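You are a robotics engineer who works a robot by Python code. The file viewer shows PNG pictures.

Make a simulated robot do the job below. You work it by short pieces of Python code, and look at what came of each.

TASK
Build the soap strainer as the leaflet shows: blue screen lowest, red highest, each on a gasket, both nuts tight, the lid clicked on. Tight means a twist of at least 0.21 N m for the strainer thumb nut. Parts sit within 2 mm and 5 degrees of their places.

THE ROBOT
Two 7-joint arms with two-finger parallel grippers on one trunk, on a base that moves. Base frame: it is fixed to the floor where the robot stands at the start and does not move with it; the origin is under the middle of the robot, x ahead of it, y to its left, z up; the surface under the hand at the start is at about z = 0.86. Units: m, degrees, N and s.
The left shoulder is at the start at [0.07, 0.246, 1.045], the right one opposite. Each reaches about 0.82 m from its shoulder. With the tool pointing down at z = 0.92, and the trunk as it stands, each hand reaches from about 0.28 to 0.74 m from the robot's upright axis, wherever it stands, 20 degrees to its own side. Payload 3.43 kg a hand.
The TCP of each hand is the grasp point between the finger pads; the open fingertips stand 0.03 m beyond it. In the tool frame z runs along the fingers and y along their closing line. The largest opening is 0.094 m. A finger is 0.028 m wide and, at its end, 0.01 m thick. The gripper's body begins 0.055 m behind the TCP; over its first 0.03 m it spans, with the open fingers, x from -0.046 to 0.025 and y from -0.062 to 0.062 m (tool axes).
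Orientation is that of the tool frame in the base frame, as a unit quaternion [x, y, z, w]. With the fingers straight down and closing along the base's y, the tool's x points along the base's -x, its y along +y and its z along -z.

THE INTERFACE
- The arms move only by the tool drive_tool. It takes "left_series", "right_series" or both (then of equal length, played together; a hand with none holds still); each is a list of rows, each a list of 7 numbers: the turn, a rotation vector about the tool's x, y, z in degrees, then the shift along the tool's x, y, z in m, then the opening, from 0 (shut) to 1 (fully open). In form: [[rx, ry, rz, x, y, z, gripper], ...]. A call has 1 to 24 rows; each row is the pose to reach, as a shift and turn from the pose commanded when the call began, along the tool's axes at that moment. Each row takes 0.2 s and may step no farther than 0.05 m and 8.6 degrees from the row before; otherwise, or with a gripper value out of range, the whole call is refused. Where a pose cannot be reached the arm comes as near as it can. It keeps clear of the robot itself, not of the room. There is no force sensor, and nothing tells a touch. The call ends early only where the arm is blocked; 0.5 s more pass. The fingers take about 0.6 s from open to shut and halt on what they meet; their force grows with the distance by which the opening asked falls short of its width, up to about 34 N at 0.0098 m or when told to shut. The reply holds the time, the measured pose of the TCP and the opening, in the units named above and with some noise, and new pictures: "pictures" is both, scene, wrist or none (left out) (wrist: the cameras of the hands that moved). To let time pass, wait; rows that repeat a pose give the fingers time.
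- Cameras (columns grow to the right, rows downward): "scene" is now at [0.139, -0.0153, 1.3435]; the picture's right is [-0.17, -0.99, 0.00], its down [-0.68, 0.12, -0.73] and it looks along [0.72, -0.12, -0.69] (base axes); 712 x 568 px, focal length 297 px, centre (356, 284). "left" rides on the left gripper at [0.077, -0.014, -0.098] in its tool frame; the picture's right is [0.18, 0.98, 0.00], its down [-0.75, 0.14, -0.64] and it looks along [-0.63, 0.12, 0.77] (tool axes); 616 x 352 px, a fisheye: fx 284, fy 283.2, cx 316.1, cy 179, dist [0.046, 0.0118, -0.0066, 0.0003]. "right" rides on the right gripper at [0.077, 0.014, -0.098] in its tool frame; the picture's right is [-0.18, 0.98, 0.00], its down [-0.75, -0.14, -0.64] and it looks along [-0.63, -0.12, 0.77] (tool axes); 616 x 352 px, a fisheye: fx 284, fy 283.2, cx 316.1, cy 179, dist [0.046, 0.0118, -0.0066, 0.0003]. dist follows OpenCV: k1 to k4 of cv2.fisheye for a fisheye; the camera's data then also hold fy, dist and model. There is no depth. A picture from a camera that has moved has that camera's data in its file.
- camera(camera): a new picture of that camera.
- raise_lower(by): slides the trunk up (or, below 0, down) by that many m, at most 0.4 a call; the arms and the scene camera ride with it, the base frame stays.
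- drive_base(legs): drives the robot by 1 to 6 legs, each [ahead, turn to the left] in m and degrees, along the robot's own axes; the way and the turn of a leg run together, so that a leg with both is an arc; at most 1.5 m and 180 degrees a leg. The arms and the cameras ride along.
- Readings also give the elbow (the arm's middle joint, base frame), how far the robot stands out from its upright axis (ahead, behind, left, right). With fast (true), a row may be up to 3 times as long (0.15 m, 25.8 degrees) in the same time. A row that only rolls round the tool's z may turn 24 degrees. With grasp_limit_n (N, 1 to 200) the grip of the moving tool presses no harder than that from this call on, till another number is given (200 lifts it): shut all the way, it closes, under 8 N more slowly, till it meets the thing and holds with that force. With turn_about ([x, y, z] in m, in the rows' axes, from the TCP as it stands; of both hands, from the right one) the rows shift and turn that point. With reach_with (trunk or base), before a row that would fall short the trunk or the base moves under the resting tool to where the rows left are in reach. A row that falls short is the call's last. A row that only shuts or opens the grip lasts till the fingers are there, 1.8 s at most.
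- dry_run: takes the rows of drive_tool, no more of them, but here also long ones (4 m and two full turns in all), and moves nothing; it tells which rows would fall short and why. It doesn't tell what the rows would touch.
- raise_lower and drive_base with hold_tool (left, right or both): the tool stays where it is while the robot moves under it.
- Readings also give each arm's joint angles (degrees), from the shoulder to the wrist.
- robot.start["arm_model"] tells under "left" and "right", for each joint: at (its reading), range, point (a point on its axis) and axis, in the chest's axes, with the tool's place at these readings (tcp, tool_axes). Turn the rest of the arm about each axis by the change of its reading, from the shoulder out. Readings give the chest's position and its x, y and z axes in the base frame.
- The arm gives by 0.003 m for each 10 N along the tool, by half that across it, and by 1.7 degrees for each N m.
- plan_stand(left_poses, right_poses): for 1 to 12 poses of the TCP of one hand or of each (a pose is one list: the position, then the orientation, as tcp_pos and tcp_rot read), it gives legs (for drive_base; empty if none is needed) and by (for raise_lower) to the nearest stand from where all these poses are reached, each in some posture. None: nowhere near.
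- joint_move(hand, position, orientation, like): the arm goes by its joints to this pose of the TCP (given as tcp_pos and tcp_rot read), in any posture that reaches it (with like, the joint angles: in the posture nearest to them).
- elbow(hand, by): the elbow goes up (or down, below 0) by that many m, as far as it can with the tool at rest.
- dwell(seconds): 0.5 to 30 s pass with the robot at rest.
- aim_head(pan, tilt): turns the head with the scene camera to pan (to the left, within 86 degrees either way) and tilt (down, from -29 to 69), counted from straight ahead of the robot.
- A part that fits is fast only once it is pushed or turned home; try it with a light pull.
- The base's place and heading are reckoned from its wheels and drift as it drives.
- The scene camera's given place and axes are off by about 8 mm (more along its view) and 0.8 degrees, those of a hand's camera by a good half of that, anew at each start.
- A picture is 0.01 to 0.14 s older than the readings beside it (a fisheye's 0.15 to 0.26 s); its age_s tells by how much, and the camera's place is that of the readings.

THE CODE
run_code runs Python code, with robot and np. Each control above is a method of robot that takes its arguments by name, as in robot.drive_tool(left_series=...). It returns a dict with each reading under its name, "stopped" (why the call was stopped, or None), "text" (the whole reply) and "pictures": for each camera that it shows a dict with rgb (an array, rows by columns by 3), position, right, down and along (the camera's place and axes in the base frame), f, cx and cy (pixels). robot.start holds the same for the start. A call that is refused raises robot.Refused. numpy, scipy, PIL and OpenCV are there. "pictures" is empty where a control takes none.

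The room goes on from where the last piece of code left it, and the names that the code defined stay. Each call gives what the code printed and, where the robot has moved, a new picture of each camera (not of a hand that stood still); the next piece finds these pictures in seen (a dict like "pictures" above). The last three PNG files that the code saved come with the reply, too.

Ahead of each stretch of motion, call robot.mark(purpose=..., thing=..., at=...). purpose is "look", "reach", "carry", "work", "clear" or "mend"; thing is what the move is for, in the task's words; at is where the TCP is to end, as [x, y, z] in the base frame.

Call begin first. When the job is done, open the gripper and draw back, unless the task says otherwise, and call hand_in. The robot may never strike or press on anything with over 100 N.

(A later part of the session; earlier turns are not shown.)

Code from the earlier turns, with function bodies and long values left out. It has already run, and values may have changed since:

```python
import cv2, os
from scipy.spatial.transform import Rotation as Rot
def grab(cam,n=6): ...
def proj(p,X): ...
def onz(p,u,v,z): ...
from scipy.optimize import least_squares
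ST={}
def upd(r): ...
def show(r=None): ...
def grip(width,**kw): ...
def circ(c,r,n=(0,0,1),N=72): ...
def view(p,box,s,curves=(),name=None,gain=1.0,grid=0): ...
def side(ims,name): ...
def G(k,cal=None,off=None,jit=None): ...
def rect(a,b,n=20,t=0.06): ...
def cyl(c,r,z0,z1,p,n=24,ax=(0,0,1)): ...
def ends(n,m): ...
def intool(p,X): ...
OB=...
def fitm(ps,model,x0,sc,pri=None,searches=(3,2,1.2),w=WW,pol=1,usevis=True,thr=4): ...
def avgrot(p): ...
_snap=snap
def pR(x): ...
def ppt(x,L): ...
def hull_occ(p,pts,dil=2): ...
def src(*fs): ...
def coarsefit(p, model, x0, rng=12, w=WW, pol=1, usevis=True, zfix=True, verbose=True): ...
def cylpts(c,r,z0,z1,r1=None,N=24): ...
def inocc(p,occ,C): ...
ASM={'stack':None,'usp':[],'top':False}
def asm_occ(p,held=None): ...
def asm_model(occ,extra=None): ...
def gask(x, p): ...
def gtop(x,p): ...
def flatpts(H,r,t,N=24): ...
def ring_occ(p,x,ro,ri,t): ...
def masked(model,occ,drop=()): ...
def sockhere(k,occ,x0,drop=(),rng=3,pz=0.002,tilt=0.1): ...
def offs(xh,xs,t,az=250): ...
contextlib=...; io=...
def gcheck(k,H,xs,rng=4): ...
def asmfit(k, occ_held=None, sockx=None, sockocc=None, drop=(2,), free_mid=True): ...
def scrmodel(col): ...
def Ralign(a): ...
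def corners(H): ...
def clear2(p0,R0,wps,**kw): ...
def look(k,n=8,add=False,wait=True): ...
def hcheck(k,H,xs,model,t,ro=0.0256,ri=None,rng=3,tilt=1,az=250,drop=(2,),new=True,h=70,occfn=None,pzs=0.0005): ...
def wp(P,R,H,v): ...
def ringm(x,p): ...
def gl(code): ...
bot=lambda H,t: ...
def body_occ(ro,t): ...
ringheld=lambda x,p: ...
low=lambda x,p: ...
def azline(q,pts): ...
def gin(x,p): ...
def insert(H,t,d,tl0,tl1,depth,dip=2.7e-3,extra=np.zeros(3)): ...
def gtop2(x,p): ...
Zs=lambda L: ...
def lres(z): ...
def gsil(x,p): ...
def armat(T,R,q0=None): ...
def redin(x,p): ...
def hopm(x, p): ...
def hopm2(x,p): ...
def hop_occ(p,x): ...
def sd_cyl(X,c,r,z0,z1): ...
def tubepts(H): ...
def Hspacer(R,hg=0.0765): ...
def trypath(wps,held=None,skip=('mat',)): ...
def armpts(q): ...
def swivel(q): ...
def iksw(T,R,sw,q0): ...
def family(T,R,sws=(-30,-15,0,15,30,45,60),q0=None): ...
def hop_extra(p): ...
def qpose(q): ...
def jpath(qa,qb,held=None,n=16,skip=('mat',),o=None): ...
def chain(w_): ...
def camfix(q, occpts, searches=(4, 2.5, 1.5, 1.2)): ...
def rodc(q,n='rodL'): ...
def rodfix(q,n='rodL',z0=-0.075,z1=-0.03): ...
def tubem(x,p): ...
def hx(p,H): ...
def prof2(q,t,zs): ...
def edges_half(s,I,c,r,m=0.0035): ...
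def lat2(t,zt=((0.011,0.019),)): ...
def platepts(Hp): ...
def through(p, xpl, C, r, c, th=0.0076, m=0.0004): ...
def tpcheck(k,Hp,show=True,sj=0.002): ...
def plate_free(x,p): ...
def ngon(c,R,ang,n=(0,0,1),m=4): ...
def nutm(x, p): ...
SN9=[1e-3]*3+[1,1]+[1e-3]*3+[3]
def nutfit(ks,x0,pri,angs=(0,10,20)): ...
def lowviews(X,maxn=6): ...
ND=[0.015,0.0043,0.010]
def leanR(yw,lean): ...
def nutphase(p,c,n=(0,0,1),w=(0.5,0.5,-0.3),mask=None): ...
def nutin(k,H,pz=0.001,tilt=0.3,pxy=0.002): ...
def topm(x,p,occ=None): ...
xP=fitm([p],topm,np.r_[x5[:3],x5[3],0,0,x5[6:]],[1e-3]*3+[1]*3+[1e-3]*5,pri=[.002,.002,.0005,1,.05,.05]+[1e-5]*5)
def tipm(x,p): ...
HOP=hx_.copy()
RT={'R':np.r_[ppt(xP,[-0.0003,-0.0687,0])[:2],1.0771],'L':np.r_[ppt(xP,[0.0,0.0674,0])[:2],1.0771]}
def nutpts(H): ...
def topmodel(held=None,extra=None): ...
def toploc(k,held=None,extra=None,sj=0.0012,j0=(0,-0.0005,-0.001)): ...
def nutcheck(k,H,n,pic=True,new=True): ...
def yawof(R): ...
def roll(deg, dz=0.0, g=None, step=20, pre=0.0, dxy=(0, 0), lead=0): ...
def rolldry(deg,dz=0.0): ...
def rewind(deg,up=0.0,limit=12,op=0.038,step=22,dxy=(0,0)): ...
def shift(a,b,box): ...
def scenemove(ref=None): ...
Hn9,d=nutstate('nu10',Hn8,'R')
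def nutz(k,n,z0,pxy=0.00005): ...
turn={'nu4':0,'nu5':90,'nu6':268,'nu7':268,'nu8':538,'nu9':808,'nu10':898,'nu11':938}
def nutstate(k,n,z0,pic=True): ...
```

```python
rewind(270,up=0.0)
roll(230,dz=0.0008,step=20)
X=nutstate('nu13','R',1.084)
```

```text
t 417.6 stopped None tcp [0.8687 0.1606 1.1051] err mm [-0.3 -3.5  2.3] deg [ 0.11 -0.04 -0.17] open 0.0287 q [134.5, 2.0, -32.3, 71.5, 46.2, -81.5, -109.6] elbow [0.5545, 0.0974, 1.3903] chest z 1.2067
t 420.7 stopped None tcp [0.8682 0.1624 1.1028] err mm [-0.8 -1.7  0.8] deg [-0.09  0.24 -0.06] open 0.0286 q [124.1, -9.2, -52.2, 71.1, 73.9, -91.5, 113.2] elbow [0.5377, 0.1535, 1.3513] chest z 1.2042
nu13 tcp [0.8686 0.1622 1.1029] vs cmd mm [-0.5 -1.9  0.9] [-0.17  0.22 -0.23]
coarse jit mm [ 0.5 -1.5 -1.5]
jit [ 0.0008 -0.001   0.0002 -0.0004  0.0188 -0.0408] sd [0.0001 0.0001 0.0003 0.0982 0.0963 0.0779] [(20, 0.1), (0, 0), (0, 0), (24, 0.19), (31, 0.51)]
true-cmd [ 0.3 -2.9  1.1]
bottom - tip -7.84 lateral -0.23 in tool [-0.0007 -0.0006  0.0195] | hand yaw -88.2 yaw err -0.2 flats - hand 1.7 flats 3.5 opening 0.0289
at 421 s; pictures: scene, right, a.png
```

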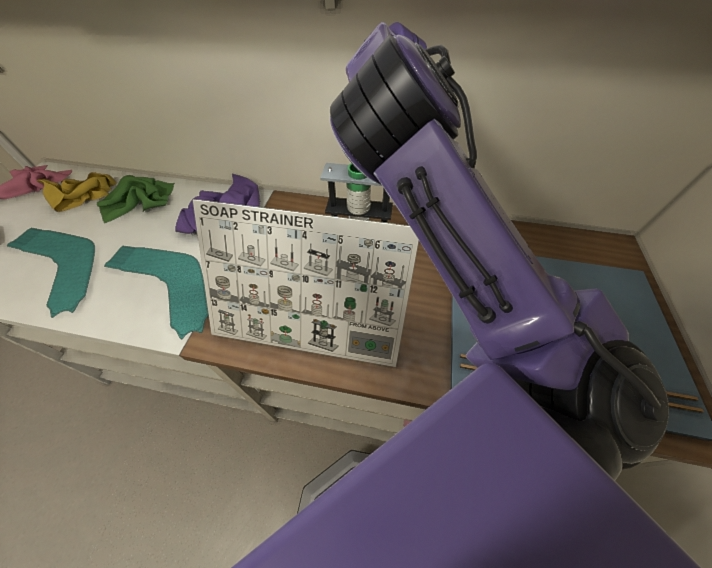

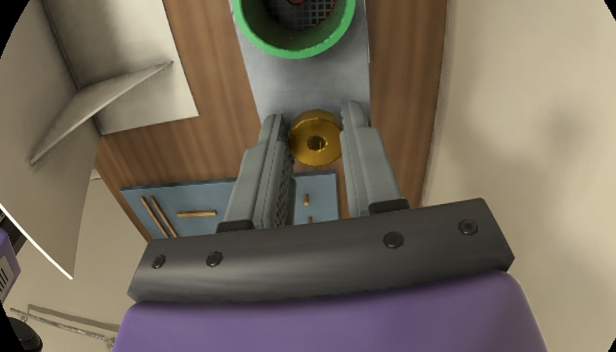

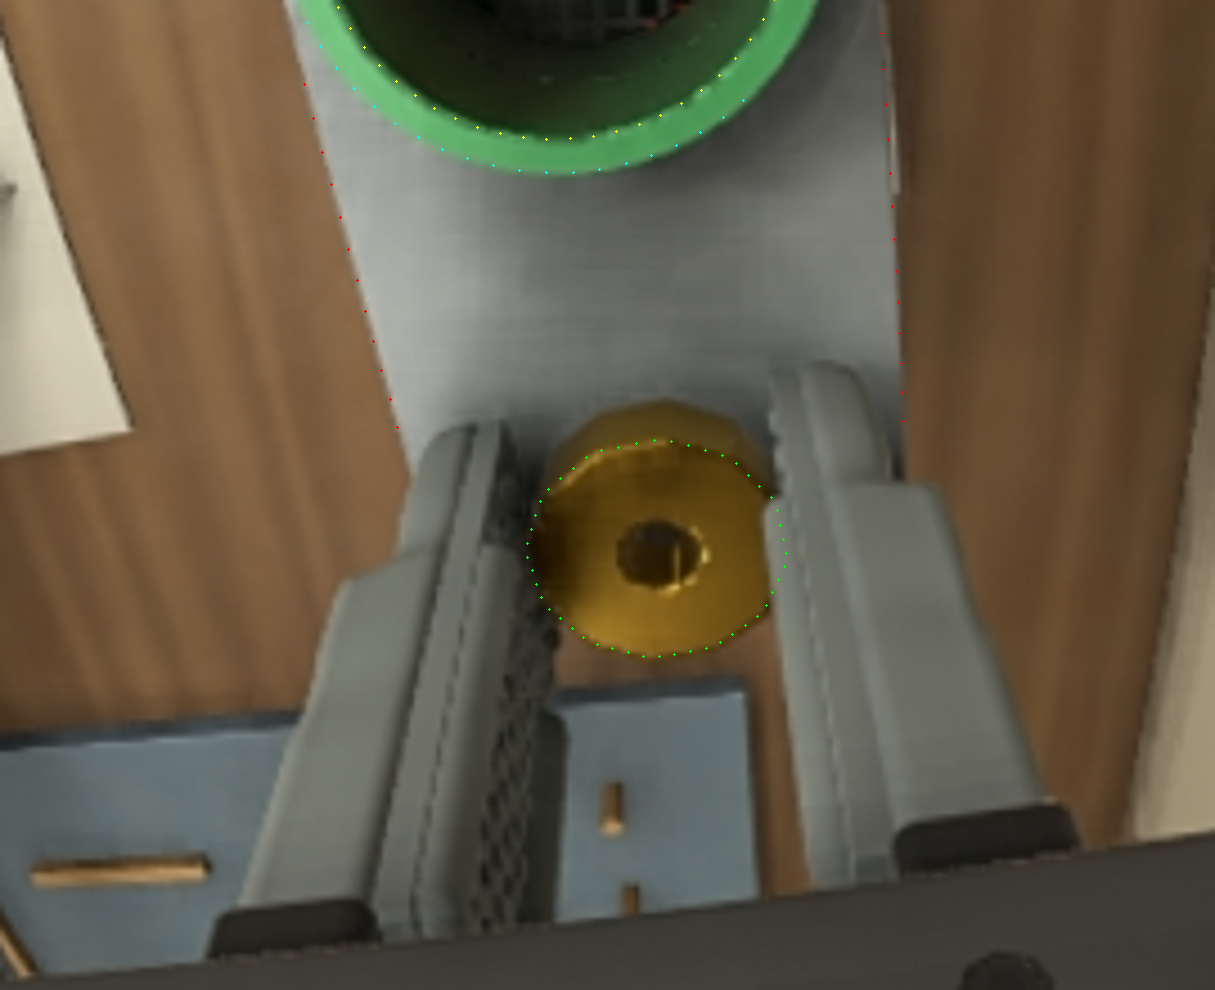

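```python
roll(40,dz=0.0001,step=10)
X=nutstate('nu14','R',1.0835)
```

```text
t 422.5 stopped None tcp [0.8695 0.1609 1.1049] err mm [ 0.5 -3.2  3. ] deg [ 0.05 -0.1  -0.05] open 0.0296 q [123.5, -9.9, -53.6, 71.6, 75.7, -91.9, 152.4] elbow [0.5416, 0.1559, 1.3475] chest z 1.2051
nu14 tcp [0.8693 0.1619 1.1043] vs cmd mm [ 0.2 -2.3  2.4] [-0.08  0.03 -0.14]
coarse jit mm [ 0.5 -1.  -1. ]
jit [ 0.0002 -0.0009 -0.0019 -0.0004 -0.      0.1535] sd [0.0001 0.     0.0002 0.0882 0.0872 0.0693] [(19, 0.21), (17, 0.41), (22, 0.11), (31, 0.1), (61, 0.2)]
true-cmd [ 0.5 -3.2  0.5]
bottom - tip -7.99 lateral -0.16 in tool [-0.0007 -0.0004  0.019 ] | hand yaw -127.99 yaw err 0.01 flats - hand 10.7 flats 2.8 opening 0.0292
at 423 s; pictures: scene, right, a.png
```

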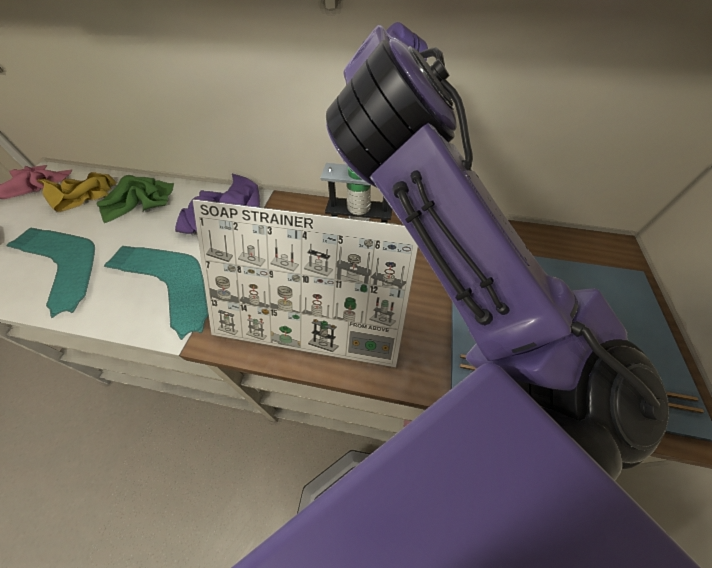

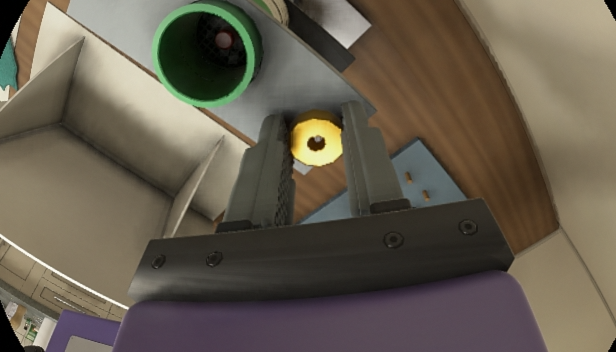

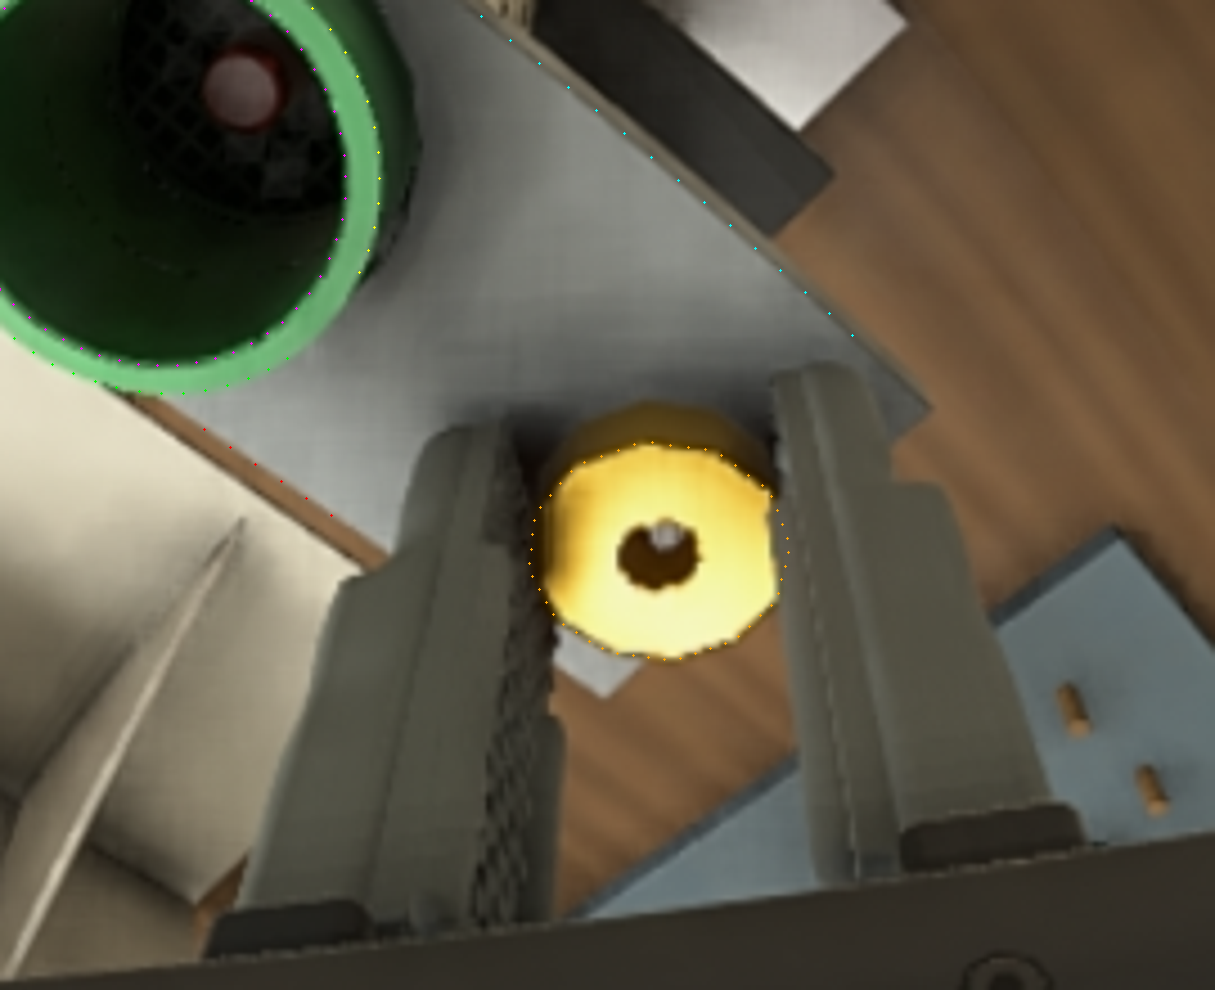

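```python
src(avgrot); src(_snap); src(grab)
def camyaw(ka,kb,box=(380,20,500,100)):
    pass
ya=yawof(G('nu14',jit=np.zeros(6))['tR']); q7a=ST['r']['right_joint angles']
grip(0.038)
X=nutstate('nu15','R',1.0835)
yb=yawof(G('nu15',jit=np.zeros(6))['tR'])
print('yaw by readings',ya,yb,ya-yb,'by picture',yawof(G('nu14')['tR'])-yawof(G('nu15')['tR']),q7a,ST['r']['right_joint angles'])
```

```text
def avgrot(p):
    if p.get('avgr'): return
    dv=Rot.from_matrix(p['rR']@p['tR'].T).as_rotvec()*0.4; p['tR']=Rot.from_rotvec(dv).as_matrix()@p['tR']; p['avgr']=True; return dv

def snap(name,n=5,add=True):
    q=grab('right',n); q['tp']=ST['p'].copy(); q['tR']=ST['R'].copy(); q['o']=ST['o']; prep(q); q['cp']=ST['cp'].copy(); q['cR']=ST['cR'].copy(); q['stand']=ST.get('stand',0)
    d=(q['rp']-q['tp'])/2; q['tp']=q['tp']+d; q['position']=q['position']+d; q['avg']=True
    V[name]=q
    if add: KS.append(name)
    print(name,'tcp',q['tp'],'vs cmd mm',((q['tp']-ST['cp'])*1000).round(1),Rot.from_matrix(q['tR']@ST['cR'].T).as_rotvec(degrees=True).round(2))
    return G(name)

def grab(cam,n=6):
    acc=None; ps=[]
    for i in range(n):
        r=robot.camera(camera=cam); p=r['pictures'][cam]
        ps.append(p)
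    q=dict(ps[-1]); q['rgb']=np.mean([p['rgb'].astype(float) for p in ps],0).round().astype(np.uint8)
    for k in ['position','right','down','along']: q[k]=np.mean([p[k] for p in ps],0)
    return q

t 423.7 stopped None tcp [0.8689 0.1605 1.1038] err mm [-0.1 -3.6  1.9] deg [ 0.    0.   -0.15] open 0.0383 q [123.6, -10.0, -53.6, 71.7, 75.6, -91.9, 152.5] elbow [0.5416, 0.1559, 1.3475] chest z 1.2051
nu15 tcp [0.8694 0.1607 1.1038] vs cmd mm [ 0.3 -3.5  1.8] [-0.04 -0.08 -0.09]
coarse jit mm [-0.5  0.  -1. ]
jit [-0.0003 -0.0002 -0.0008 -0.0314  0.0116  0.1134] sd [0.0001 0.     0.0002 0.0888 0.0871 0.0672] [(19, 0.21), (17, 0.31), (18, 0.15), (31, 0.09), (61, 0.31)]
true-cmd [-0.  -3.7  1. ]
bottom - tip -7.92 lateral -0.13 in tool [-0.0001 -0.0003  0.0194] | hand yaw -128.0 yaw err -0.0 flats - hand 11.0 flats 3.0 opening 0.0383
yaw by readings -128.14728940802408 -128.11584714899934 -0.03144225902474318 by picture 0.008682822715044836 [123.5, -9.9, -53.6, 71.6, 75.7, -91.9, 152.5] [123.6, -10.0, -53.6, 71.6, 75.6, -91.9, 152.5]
at 424 s; pictures: scene, right, a.png
```

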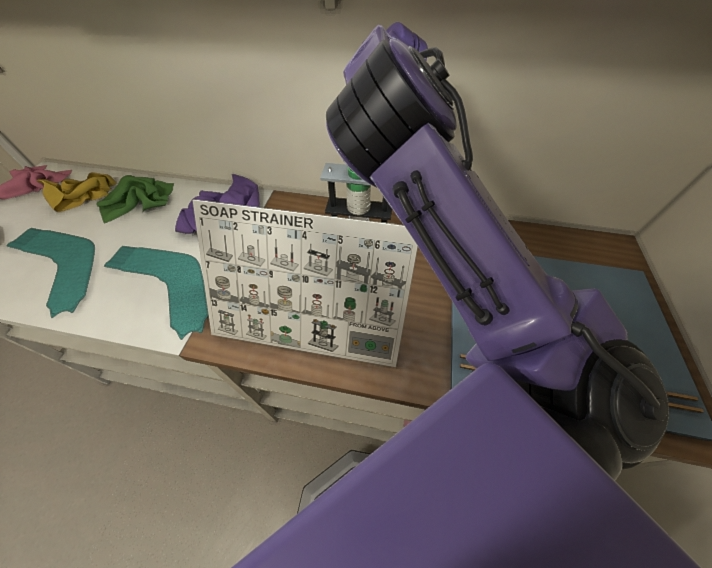

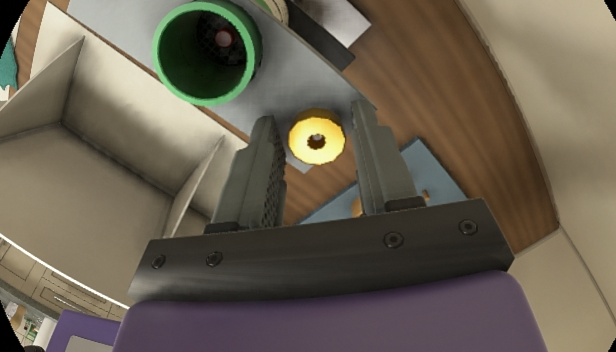

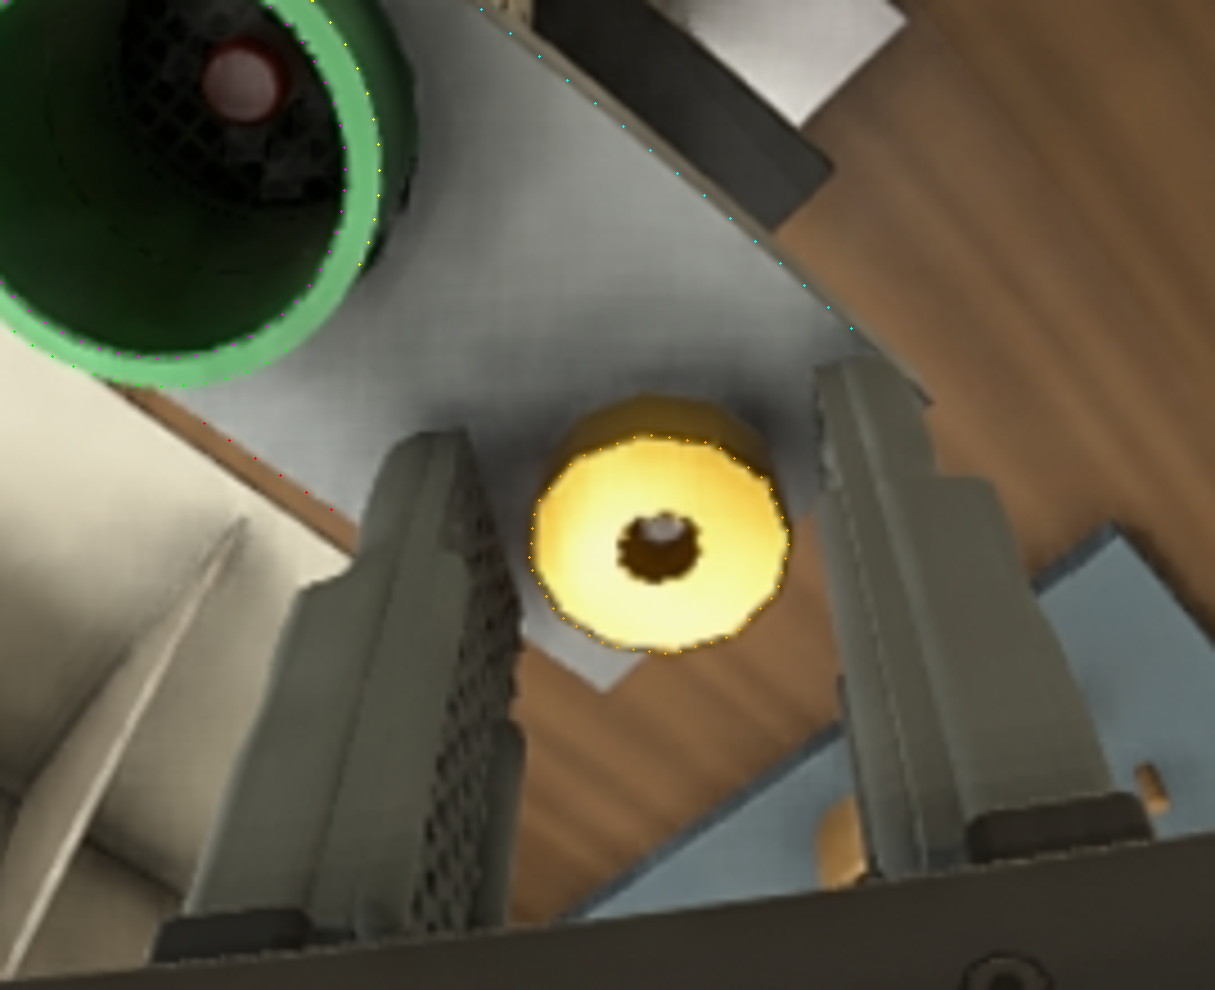

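```python
def yawread(n=12):
    ys=[];ps=[]
    for i in range(n):
        q=robot.camera(camera='right'); pp=q['pictures']['right']; ys.append(np.r_[pp['right']]); 
    m=np.mean(ys,0); return np.degrees(np.arctan2(m[1],m[0]))
p0,R0_=ST['cp'].copy(),ST['cR'].copy()
r=robot.drive_tool(right_series=[[0,0,-6,0,0,0,ST['g']],[0,0,-11,0,0,0,0.034/0.094],[0,0,-11,0,0,0,0.0]],grasp_limit_n=22); upd(r)
ST['cR']=R0_@Rot.from_rotvec([0,0,np.radians(-11)]).as_matrix(); ST['g']=0.0; show()
X=nutstate('nu16','R',1.0835,pic=False)
roll(4,step=1.5)
X=nutstate('nu17','R',1.0835)
```

```text
t 425.5 stopped None tcp [0.8692 0.1614 1.1049] err mm [ 0.2 -2.7  3. ] deg [ 0.    0.   -0.33] open 0.0284 q [123.4, -9.9, -53.7, 71.4, 75.8, -92.1, 141.8] elbow [0.5416, 0.1559, 1.3475] chest z 1.2055
nu16 tcp [0.8692 0.162  1.1045] vs cmd mm [ 0.2 -2.2  2.6] [-0.    0.04 -0.4 ]
coarse jit mm [ 0. -1. -2.]
jit [ 0.0001 -0.0012 -0.0017 -0.0201  0.0123  0.0875] sd [0.0001 0.0001 0.0002 0.0925 0.0934 0.0827] [(17, 0.5), (12, 0.61), (10, 0.29), (28, 0.09), (43, 0.38)]
true-cmd [ 0.3 -3.3  0.8]
bottom - tip -7.8 lateral -0.39 in tool [-0.0004 -0.0006  0.0191] | hand yaw -117.28 yaw err -0.28 flats - hand -0.1 flats 2.6 opening 0.0284
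t 427.3 stopped None tcp [0.8694 0.1616 1.1049] err mm [ 0.4 -2.5  3. ] deg [-0.1  -0.06  0.23] open 0.0284 q [123.3, -9.9, -53.6, 71.3, 75.8, -92.1, 145.3] elbow [0.5411, 0.157, 1.3526] chest z 1.2055
nu17 tcp [0.8694 0.162  1.1042] vs cmd mm [ 0.3 -2.1  2.3] [-0.13 -0.    0.1 ]
coarse jit mm [ 0. -1. -1.]
jit [ 0.0001 -0.0009 -0.0013  0.0054  0.0218  0.1393] sd [0.0001 0.0001 0.0002 0.091  0.0917 0.0786] [(19, 0.49), (16, 0.59), (11, 0.11), (30, 0.11), (50, 0.41)]
true-cmd [ 0.4 -3.1  1. ]
bottom - tip -7.67 lateral -0.3 in tool [-0.0007 -0.0005  0.0191] | hand yaw -120.77 yaw err 0.23 flats - hand 2.1 flats 1.3 opening 0.0284
at 428 s; pictures: scene, right, a.png
```

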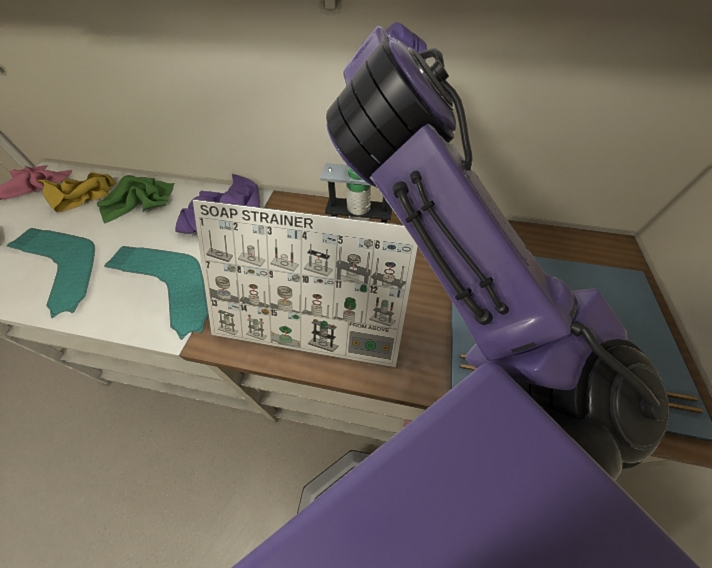

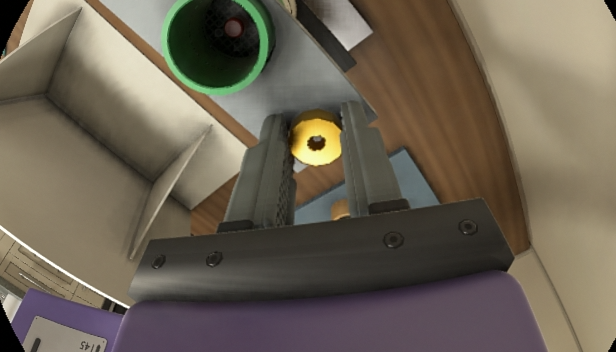

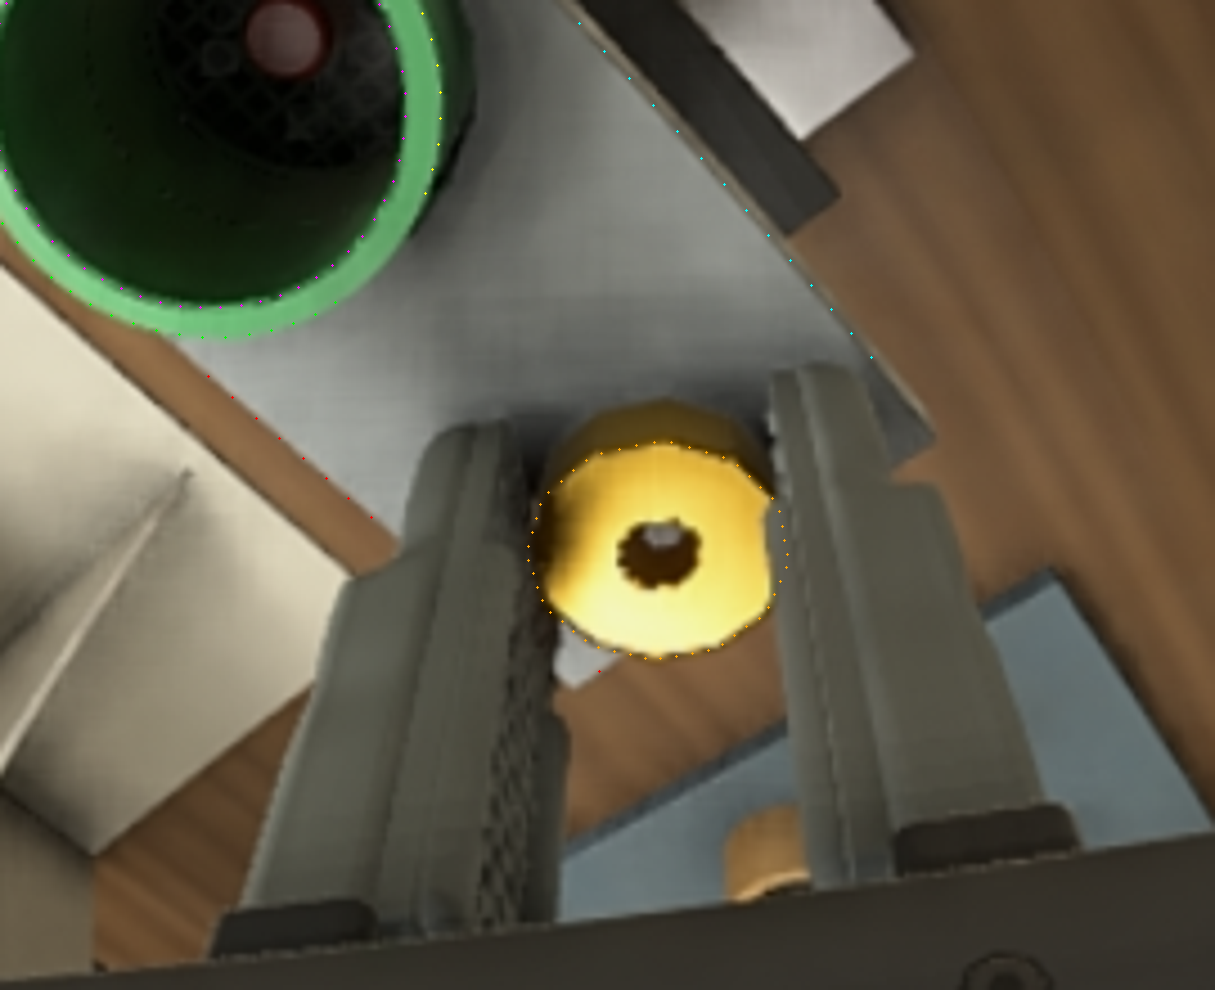

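```python
roll(8,step=2)
X=nutstate('nu18','R',1.0835)
```

```text
t 429.1 stopped None tcp [0.8706 0.1605 1.1045] err mm [ 1.6 -3.6  2.6] deg [-0.15  0.05  0.29] open 0.0288 q [123.3, -9.8, -53.6, 71.0, 75.8, -92.2, 153.5] elbow [0.5386, 0.1529, 1.3491] chest z 1.2055
nu18 tcp [0.8706 0.1616 1.1045] vs cmd mm [ 1.6 -2.5  2.6] [-0.1   0.11  0.15]
coarse jit mm [-0.5  0.  -0.5]
jit [-0.0005 -0.0001 -0.0015 -0.0099 -0.004   0.1728] sd [0.0001 0.     0.0002 0.087  0.0879 0.0714] [(20, 0.36), (19, 0.41), (22, 0.15), (31, 0.09), (61, 0.3)]
true-cmd [ 1.1 -2.6  1.1]
bottom - tip -7.87 lateral -0.09 in tool [-0.0016 -0.0004  0.0194] | hand yaw -128.66 yaw err 0.34 flats - hand 7.5 flats 28.8 opening 0.0288
at 430 s; pictures: scene, right, a.png
```

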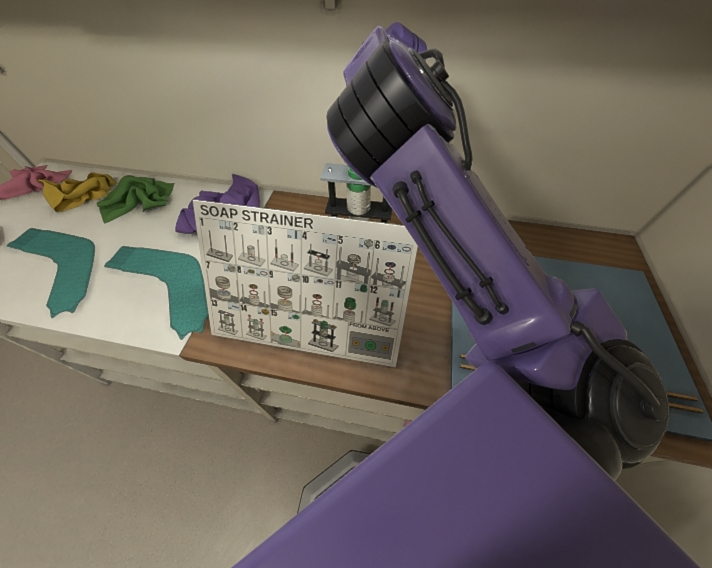

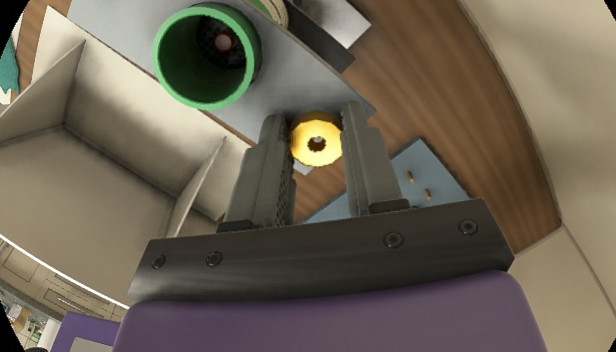

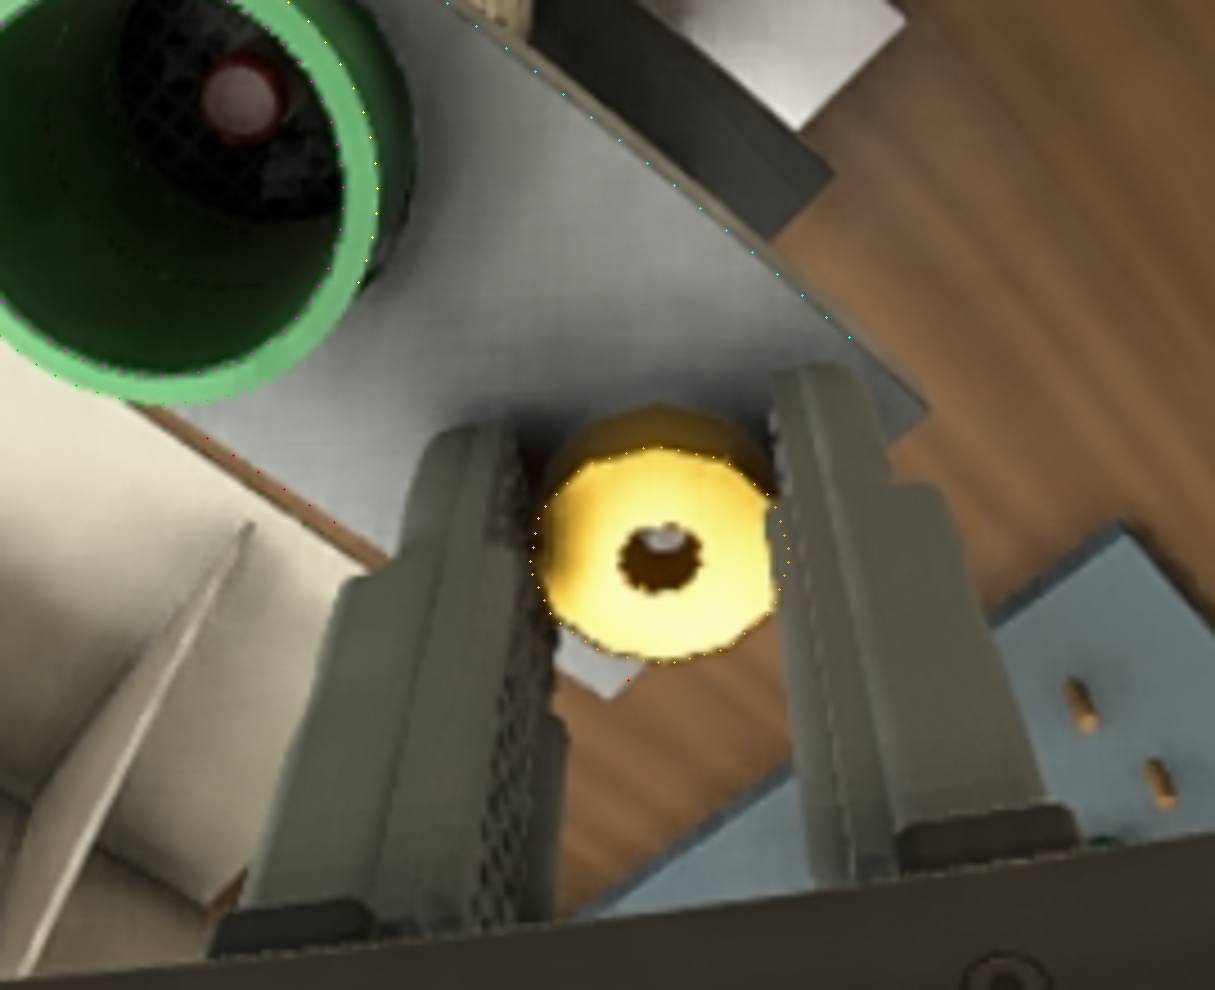

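```python
def regrip(deg,limit,op=0.036):
    R0_=ST['cR'].copy(); g=op/0.094; n=max(1,int(np.ceil(abs(deg)/15)))
    rows=[[0,0,0,0,0,0,g]]+[[0,0,-deg*(i+1)/n,0,0,0,g] for i in range(n)]+[[0,0,-deg,0,0,0,0.0]]
    r=robot.drive_tool(right_series=rows,grasp_limit_n=limit); upd(r)
    ST['cR']=R0_@Rot.from_rotvec([0,0,np.radians(-deg)]).as_matrix(); ST['g']=0.0; show()
regrip(8.0,200)
roll(9,step=2.5)
X=nutstate('nu19','R',1.0835)
```

```text
t 430.8 stopped None tcp [0.8702 0.1603 1.1042] err mm [ 1.2 -3.8  2.3] deg [ 0.04  0.16 -0.75] open 0.0282 q [123.0, -10.1, -54.2, 71.2, 76.6, -92.6, 146.2] elbow [0.5374, 0.1576, 1.3483] chest z 1.2047
t 432.3 stopped None tcp [0.8706 0.1605 1.1042] err mm [ 1.6 -3.6  2.3] deg [0.   0.   0.41] open 0.0282 q [123.1, -10.1, -54.1, 71.3, 76.5, -92.4, 154.0] elbow [0.539, 0.1516, 1.3491] chest z 1.2047
nu19 tcp [0.8705 0.1617 1.1037] vs cmd mm [ 1.4 -2.4  1.8] [-0.04 -0.05  0.16]
coarse jit mm [-0.5 -0.5  0. ]
jit [-0.0005 -0.0002 -0.0011 -0.0161 -0.0033  0.164 ] sd [0.0001 0.     0.0002 0.0889 0.0903 0.0824] [(16, 0.47), (18, 0.62), (22, 0.1), (31, 0.09), (60, 0.3)]
true-cmd [ 0.9 -2.6  0.7]
bottom - tip -7.49 lateral -0.33 in tool [-0.0014 -0.0005  0.0187] | hand yaw -129.61 yaw err 0.39 flats - hand 3.4 flats 23.7 opening 0.0282
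at 433 s; pictures: scene, a.png
```

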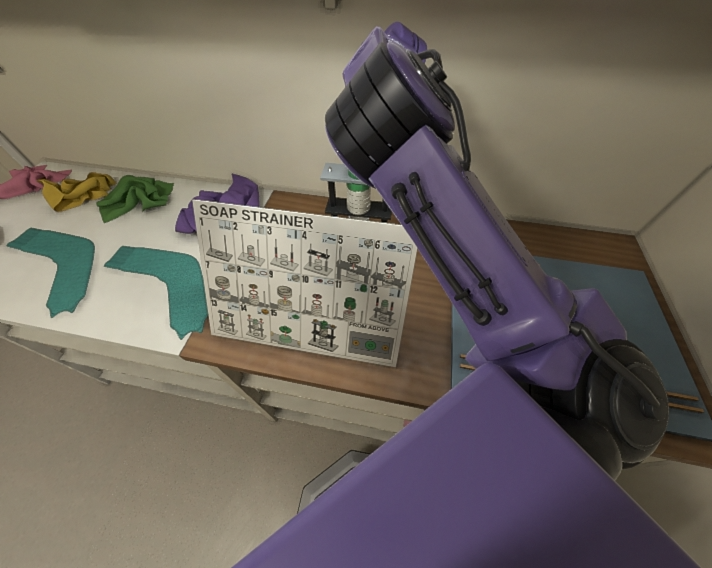

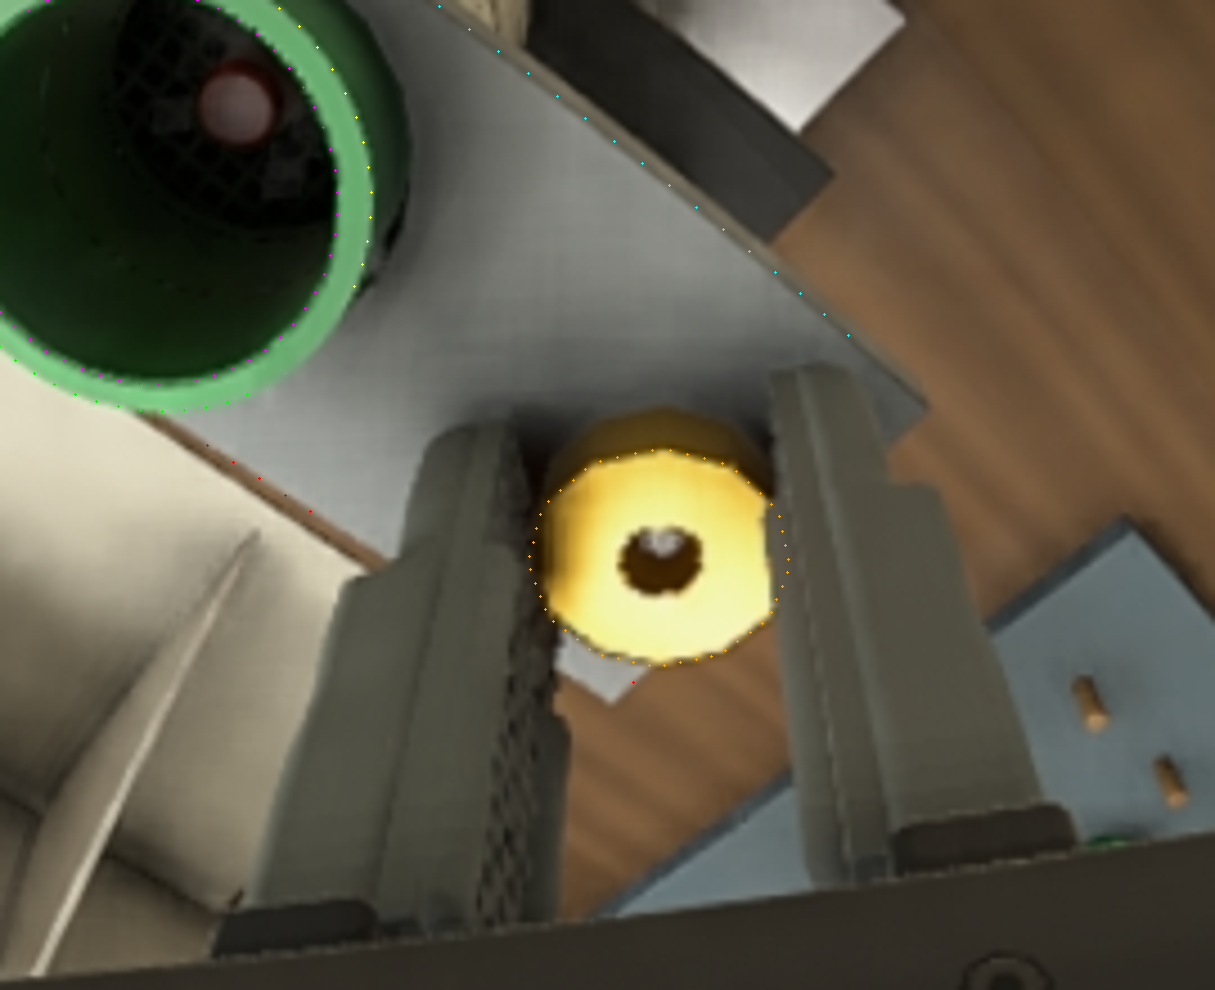

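```python
roll(10,step=3)
X=nutstate('nu20','R',1.0835)
```

```text
t 434.2 stopped None tcp [0.8699 0.1612 1.1031] err mm [ 0.9 -2.9  1.2] deg [0.  0.  0.5] open 0.029 q [123.1, -10.1, -54.2, 71.4, 76.4, -92.3, 163.9] elbow [0.539, 0.1516, 1.3491] chest z 1.2047
nu20 tcp [0.8691 0.1614 1.1034] vs cmd mm [ 0.1 -2.8  1.5] [-0.07 -0.07  0.22]
coarse jit mm [ 0.5 -0.5 -0.5]
jit [ 0.0003 -0.0005 -0.0008  0.1396 -0.1064  0.1063] sd [0.0001 0.     0.0002 0.071  0.0893 0.0798] [(30, 0.51), (24, 0.6), (23, 0.19), (31, 0.1), (59, 0.3)]
true-cmd [ 0.4 -3.3  0.7]
bottom - tip -7.66 lateral -0.26 in tool [-0.0007 -0.0004  0.0188] | hand yaw -139.67 yaw err 0.33 flats - hand 10.3 flats 20.6 opening 0.0289
at 435 s; pictures: scene, right, a.png
```

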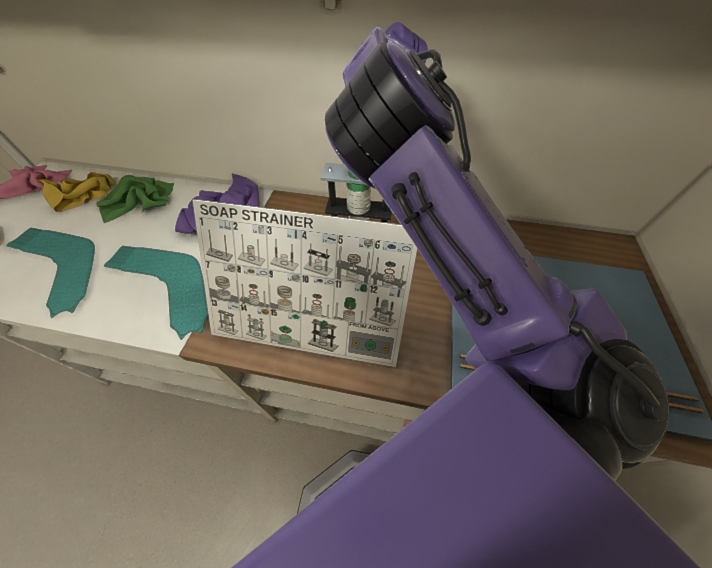

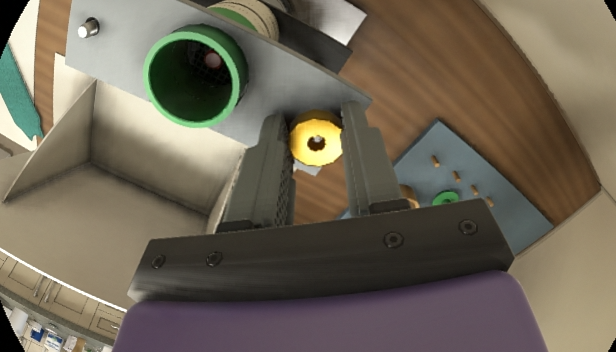

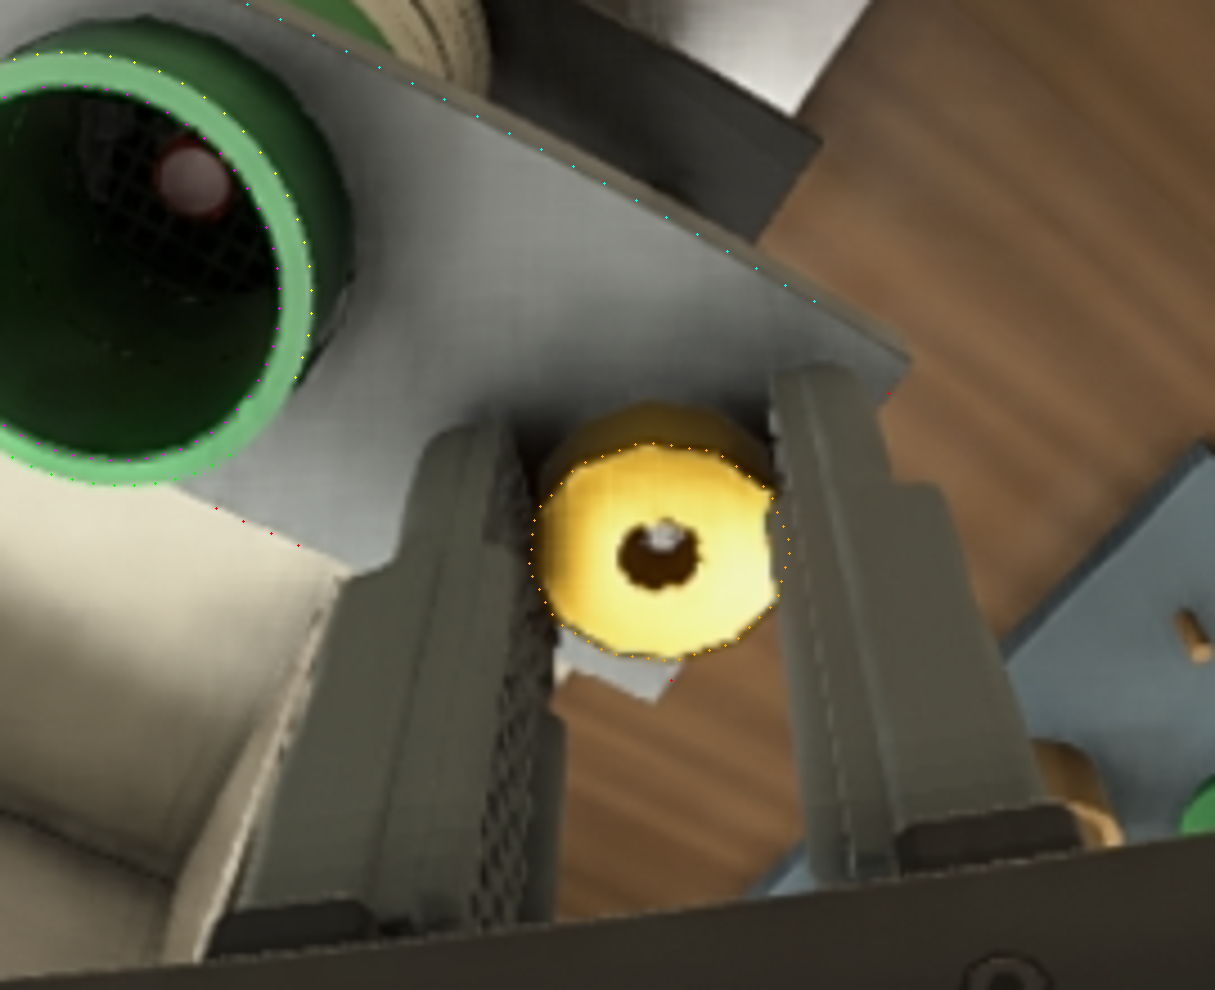

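```python
q7a=ST['r']['right_joint angles']
robot.mark(purpose='clear',thing='thumb nut',at=list(ST['p']+[0,0,0.03]))
grip(0.038)
X=nutstate('nu21','R',1.0835,pic=False)
print(q7a,ST['r']['right_joint angles'])
def imgrot(ka,kb):
    # turn of the hand about its own axis between two pictures, from far things
    a,b=G(ka,jit=np.zeros(6)),G(kb,jit=np.zeros(6)); A=cv2.cvtColor(a['rgb'],cv2.COLOR_RGB2GRAY); B=cv2.cvtColor(b['rgb'],cv2.COLOR_RGB2GRAY)
    m=np.zeros_like(A); m[10:190,430:580]=255; m[130:290,20:120]=255
    P=cv2.goodFeaturesToTrack(A,80,0.02,4,mask=m); Q,st,_=cv2.calcOpticalFlowPyrLK(A,B,P,None,winSize=(15,15),maxLevel=2); P=P[st[:,0]>0,0]; Q=Q[st[:,0]>0,0]
    X=np.array([onz(a,u,v,0.865) for u,v in P]); X=np.where(((X-a['position'])@a['along']>0)[:,None],X,2*a['position']-X)
    def f(d):
        R=Rot.from_rotvec(np.radians(d[:3])).as_matrix(); return (proj(a,(X-a['tp']-d[3:]*1e-3)@R+a['tp'])-Q).ravel()
    s=least_squares(lambda d:np.r_[f(d),d[3:]*0.3],np.zeros(6),loss='soft_l1',f_scale=0.2); print('turn deg',s.x[:3].round(3),'shift mm',s.x[3:].round(2),len(P))
imgrot('nu20','nu21'); imgrot('nu14','nu15')
```

```text
t 435.2 stopped None tcp [0.8701 0.1613 1.1029] err mm [ 1.1 -2.8  1. ] deg [ 0.    0.   -0.01] open 0.0379 q [123.1, -10.1, -54.2, 71.3, 76.5, -92.3, 164.6] elbow [0.539, 0.1516, 1.3491] chest z 1.2047
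nu21 tcp [0.8695 0.1614 1.1032] vs cmd mm [ 0.5 -2.7  1.2] [-0.16  0.08 -0.37]
coarse jit mm [ 0.5 -0.5  0. ]
jit [ 0.0001 -0.0005 -0.001   0.1476 -0.0742  0.1015] sd [0.0001 0.     0.0002 0.0755 0.0898 0.0813] [(31, 0.65), (23, 0.73), (23, 0.1), (31, 0.1), (61, 0.37)]
true-cmd [ 0.6 -3.2  0.3]
bottom - tip -7.77 lateral -0.27 in tool [-0.0008 -0.0004  0.0185] | hand yaw -140.27 yaw err -0.27 flats - hand 10.8 flats 20.5 opening 0.0379
[123.1, -10.1, -54.2, 71.4, 76.5, -92.3, 164.1] [123.1, -10.1, -54.2, 71.3, 76.5, -92.3, 164.7]
turn deg [-0.005 -0.021 -0.577] shift mm [-0.23  0.86 -0.5 ] 32
turn deg [ 0.012  0.018 -0.003] shift mm [-0.37  0.16  0.39] 39
at 436 s; pictures: scene, right
```

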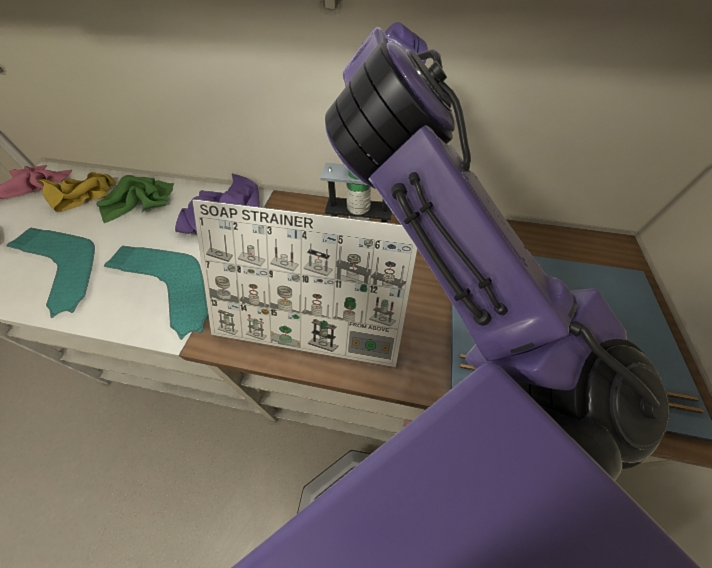

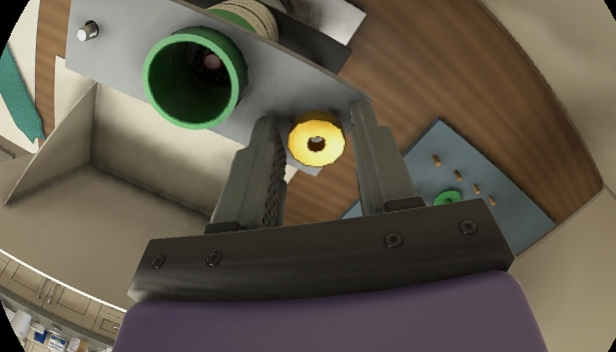

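```python
ASM['nuts']=['R']; OB['nutR']=lambda X:sd_cyl(X,RT['R'],0.0152,1.069,1.0838)
p=G('nu21')
def topfit_model(x,p):
    L=np.c_[rect(x[6],x[7],60),np.zeros(240)]; cam=(p['position']-x[:3])@pR(x); near=np.zeros(240,bool)
    for a,h in((0,x[6]),(1,x[7])):
        for s in(-1,1):
            if cam[a]*s>h: near|=np.abs(L[:,a]-s*h)<1e-5
    C=ppt(x,L); o=hull_occ(p,np.r_[circ(HOP[:3],0.0255),circ(xP[:3],0.0245)],3)|hull_occ(p,cylpts(RT['R'],0.0155,1.069,1.086),3)
    k=ends(60,4)&~inocc(p,o,C)
    return [(C,k&~near,dict(w=[-0.8,0.2,1.2],pol=-1,thr=3)),(C,k&near,dict(w=[-1.5,0,2],pol=-1,thr=3))]
xP2=fitm([p],topfit_model,xP,[1e-3]*3+[1]*3+[1e-3]*5,pri=[.002,.002,.0005,1,.2,.2]+[1e-5]*5,searches=(2,1.5,1.2))
hx2=fitm([p],lambda x,p:hopm(x,p)[:3],HOP,[1e-3]*3+[1,1]+[1e-3]*5,pri=[.002,.002,.002,.1,.1]+[1e-5]*5)
print(xP[:6],xP2[:6],HOP[:3],hx2[:3])
cs=[C[m] for C,m,o in topfit_model(xP2,p)]+[ppt(xP2,circ([0,0.0677,0],0.0048,N=16)),circ(RT['L'],0.0028,N=24),cyl(RT['L'],0.004,-0.008,-0.002,p,5)]
side([view(p,(40,0,400,200),3.2,cs,gain=1.1),view(p,(68,10,108,50),18,cs,gain=1.1)],'a.png')
```

```text
fit [ 0.8697  0.2288  1.0688 -0.8441 -0.0089  0.0326  0.0298  0.0849  0.0679  0.0251  0.0047] sd [0.0001 0.0004 0.0004 0.1114 0.1811 0.1915 0.     0.     0.     0.     0.    ] n 88 med 0.11 inl 0.92
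fit [ 0.8704  0.2294  1.0842 -0.0089 -0.0254  0.0243  0.021   0.0292  0.025   0.0455] sd [0.0001 0.0001 0.0002 0.097  0.0967 0.     0.     0.     0.     0.    ] n 115 med 0.19 inl 0.92
[ 0.8702  0.2292  1.0689 -0.8382 -0.0019  0.0005] [ 0.8697  0.2288  1.0688 -0.8441 -0.0089  0.0326] [0.8702 0.2294 1.0839] [0.8704 0.2294 1.0842]
at 436 s; pictures: a.png
```

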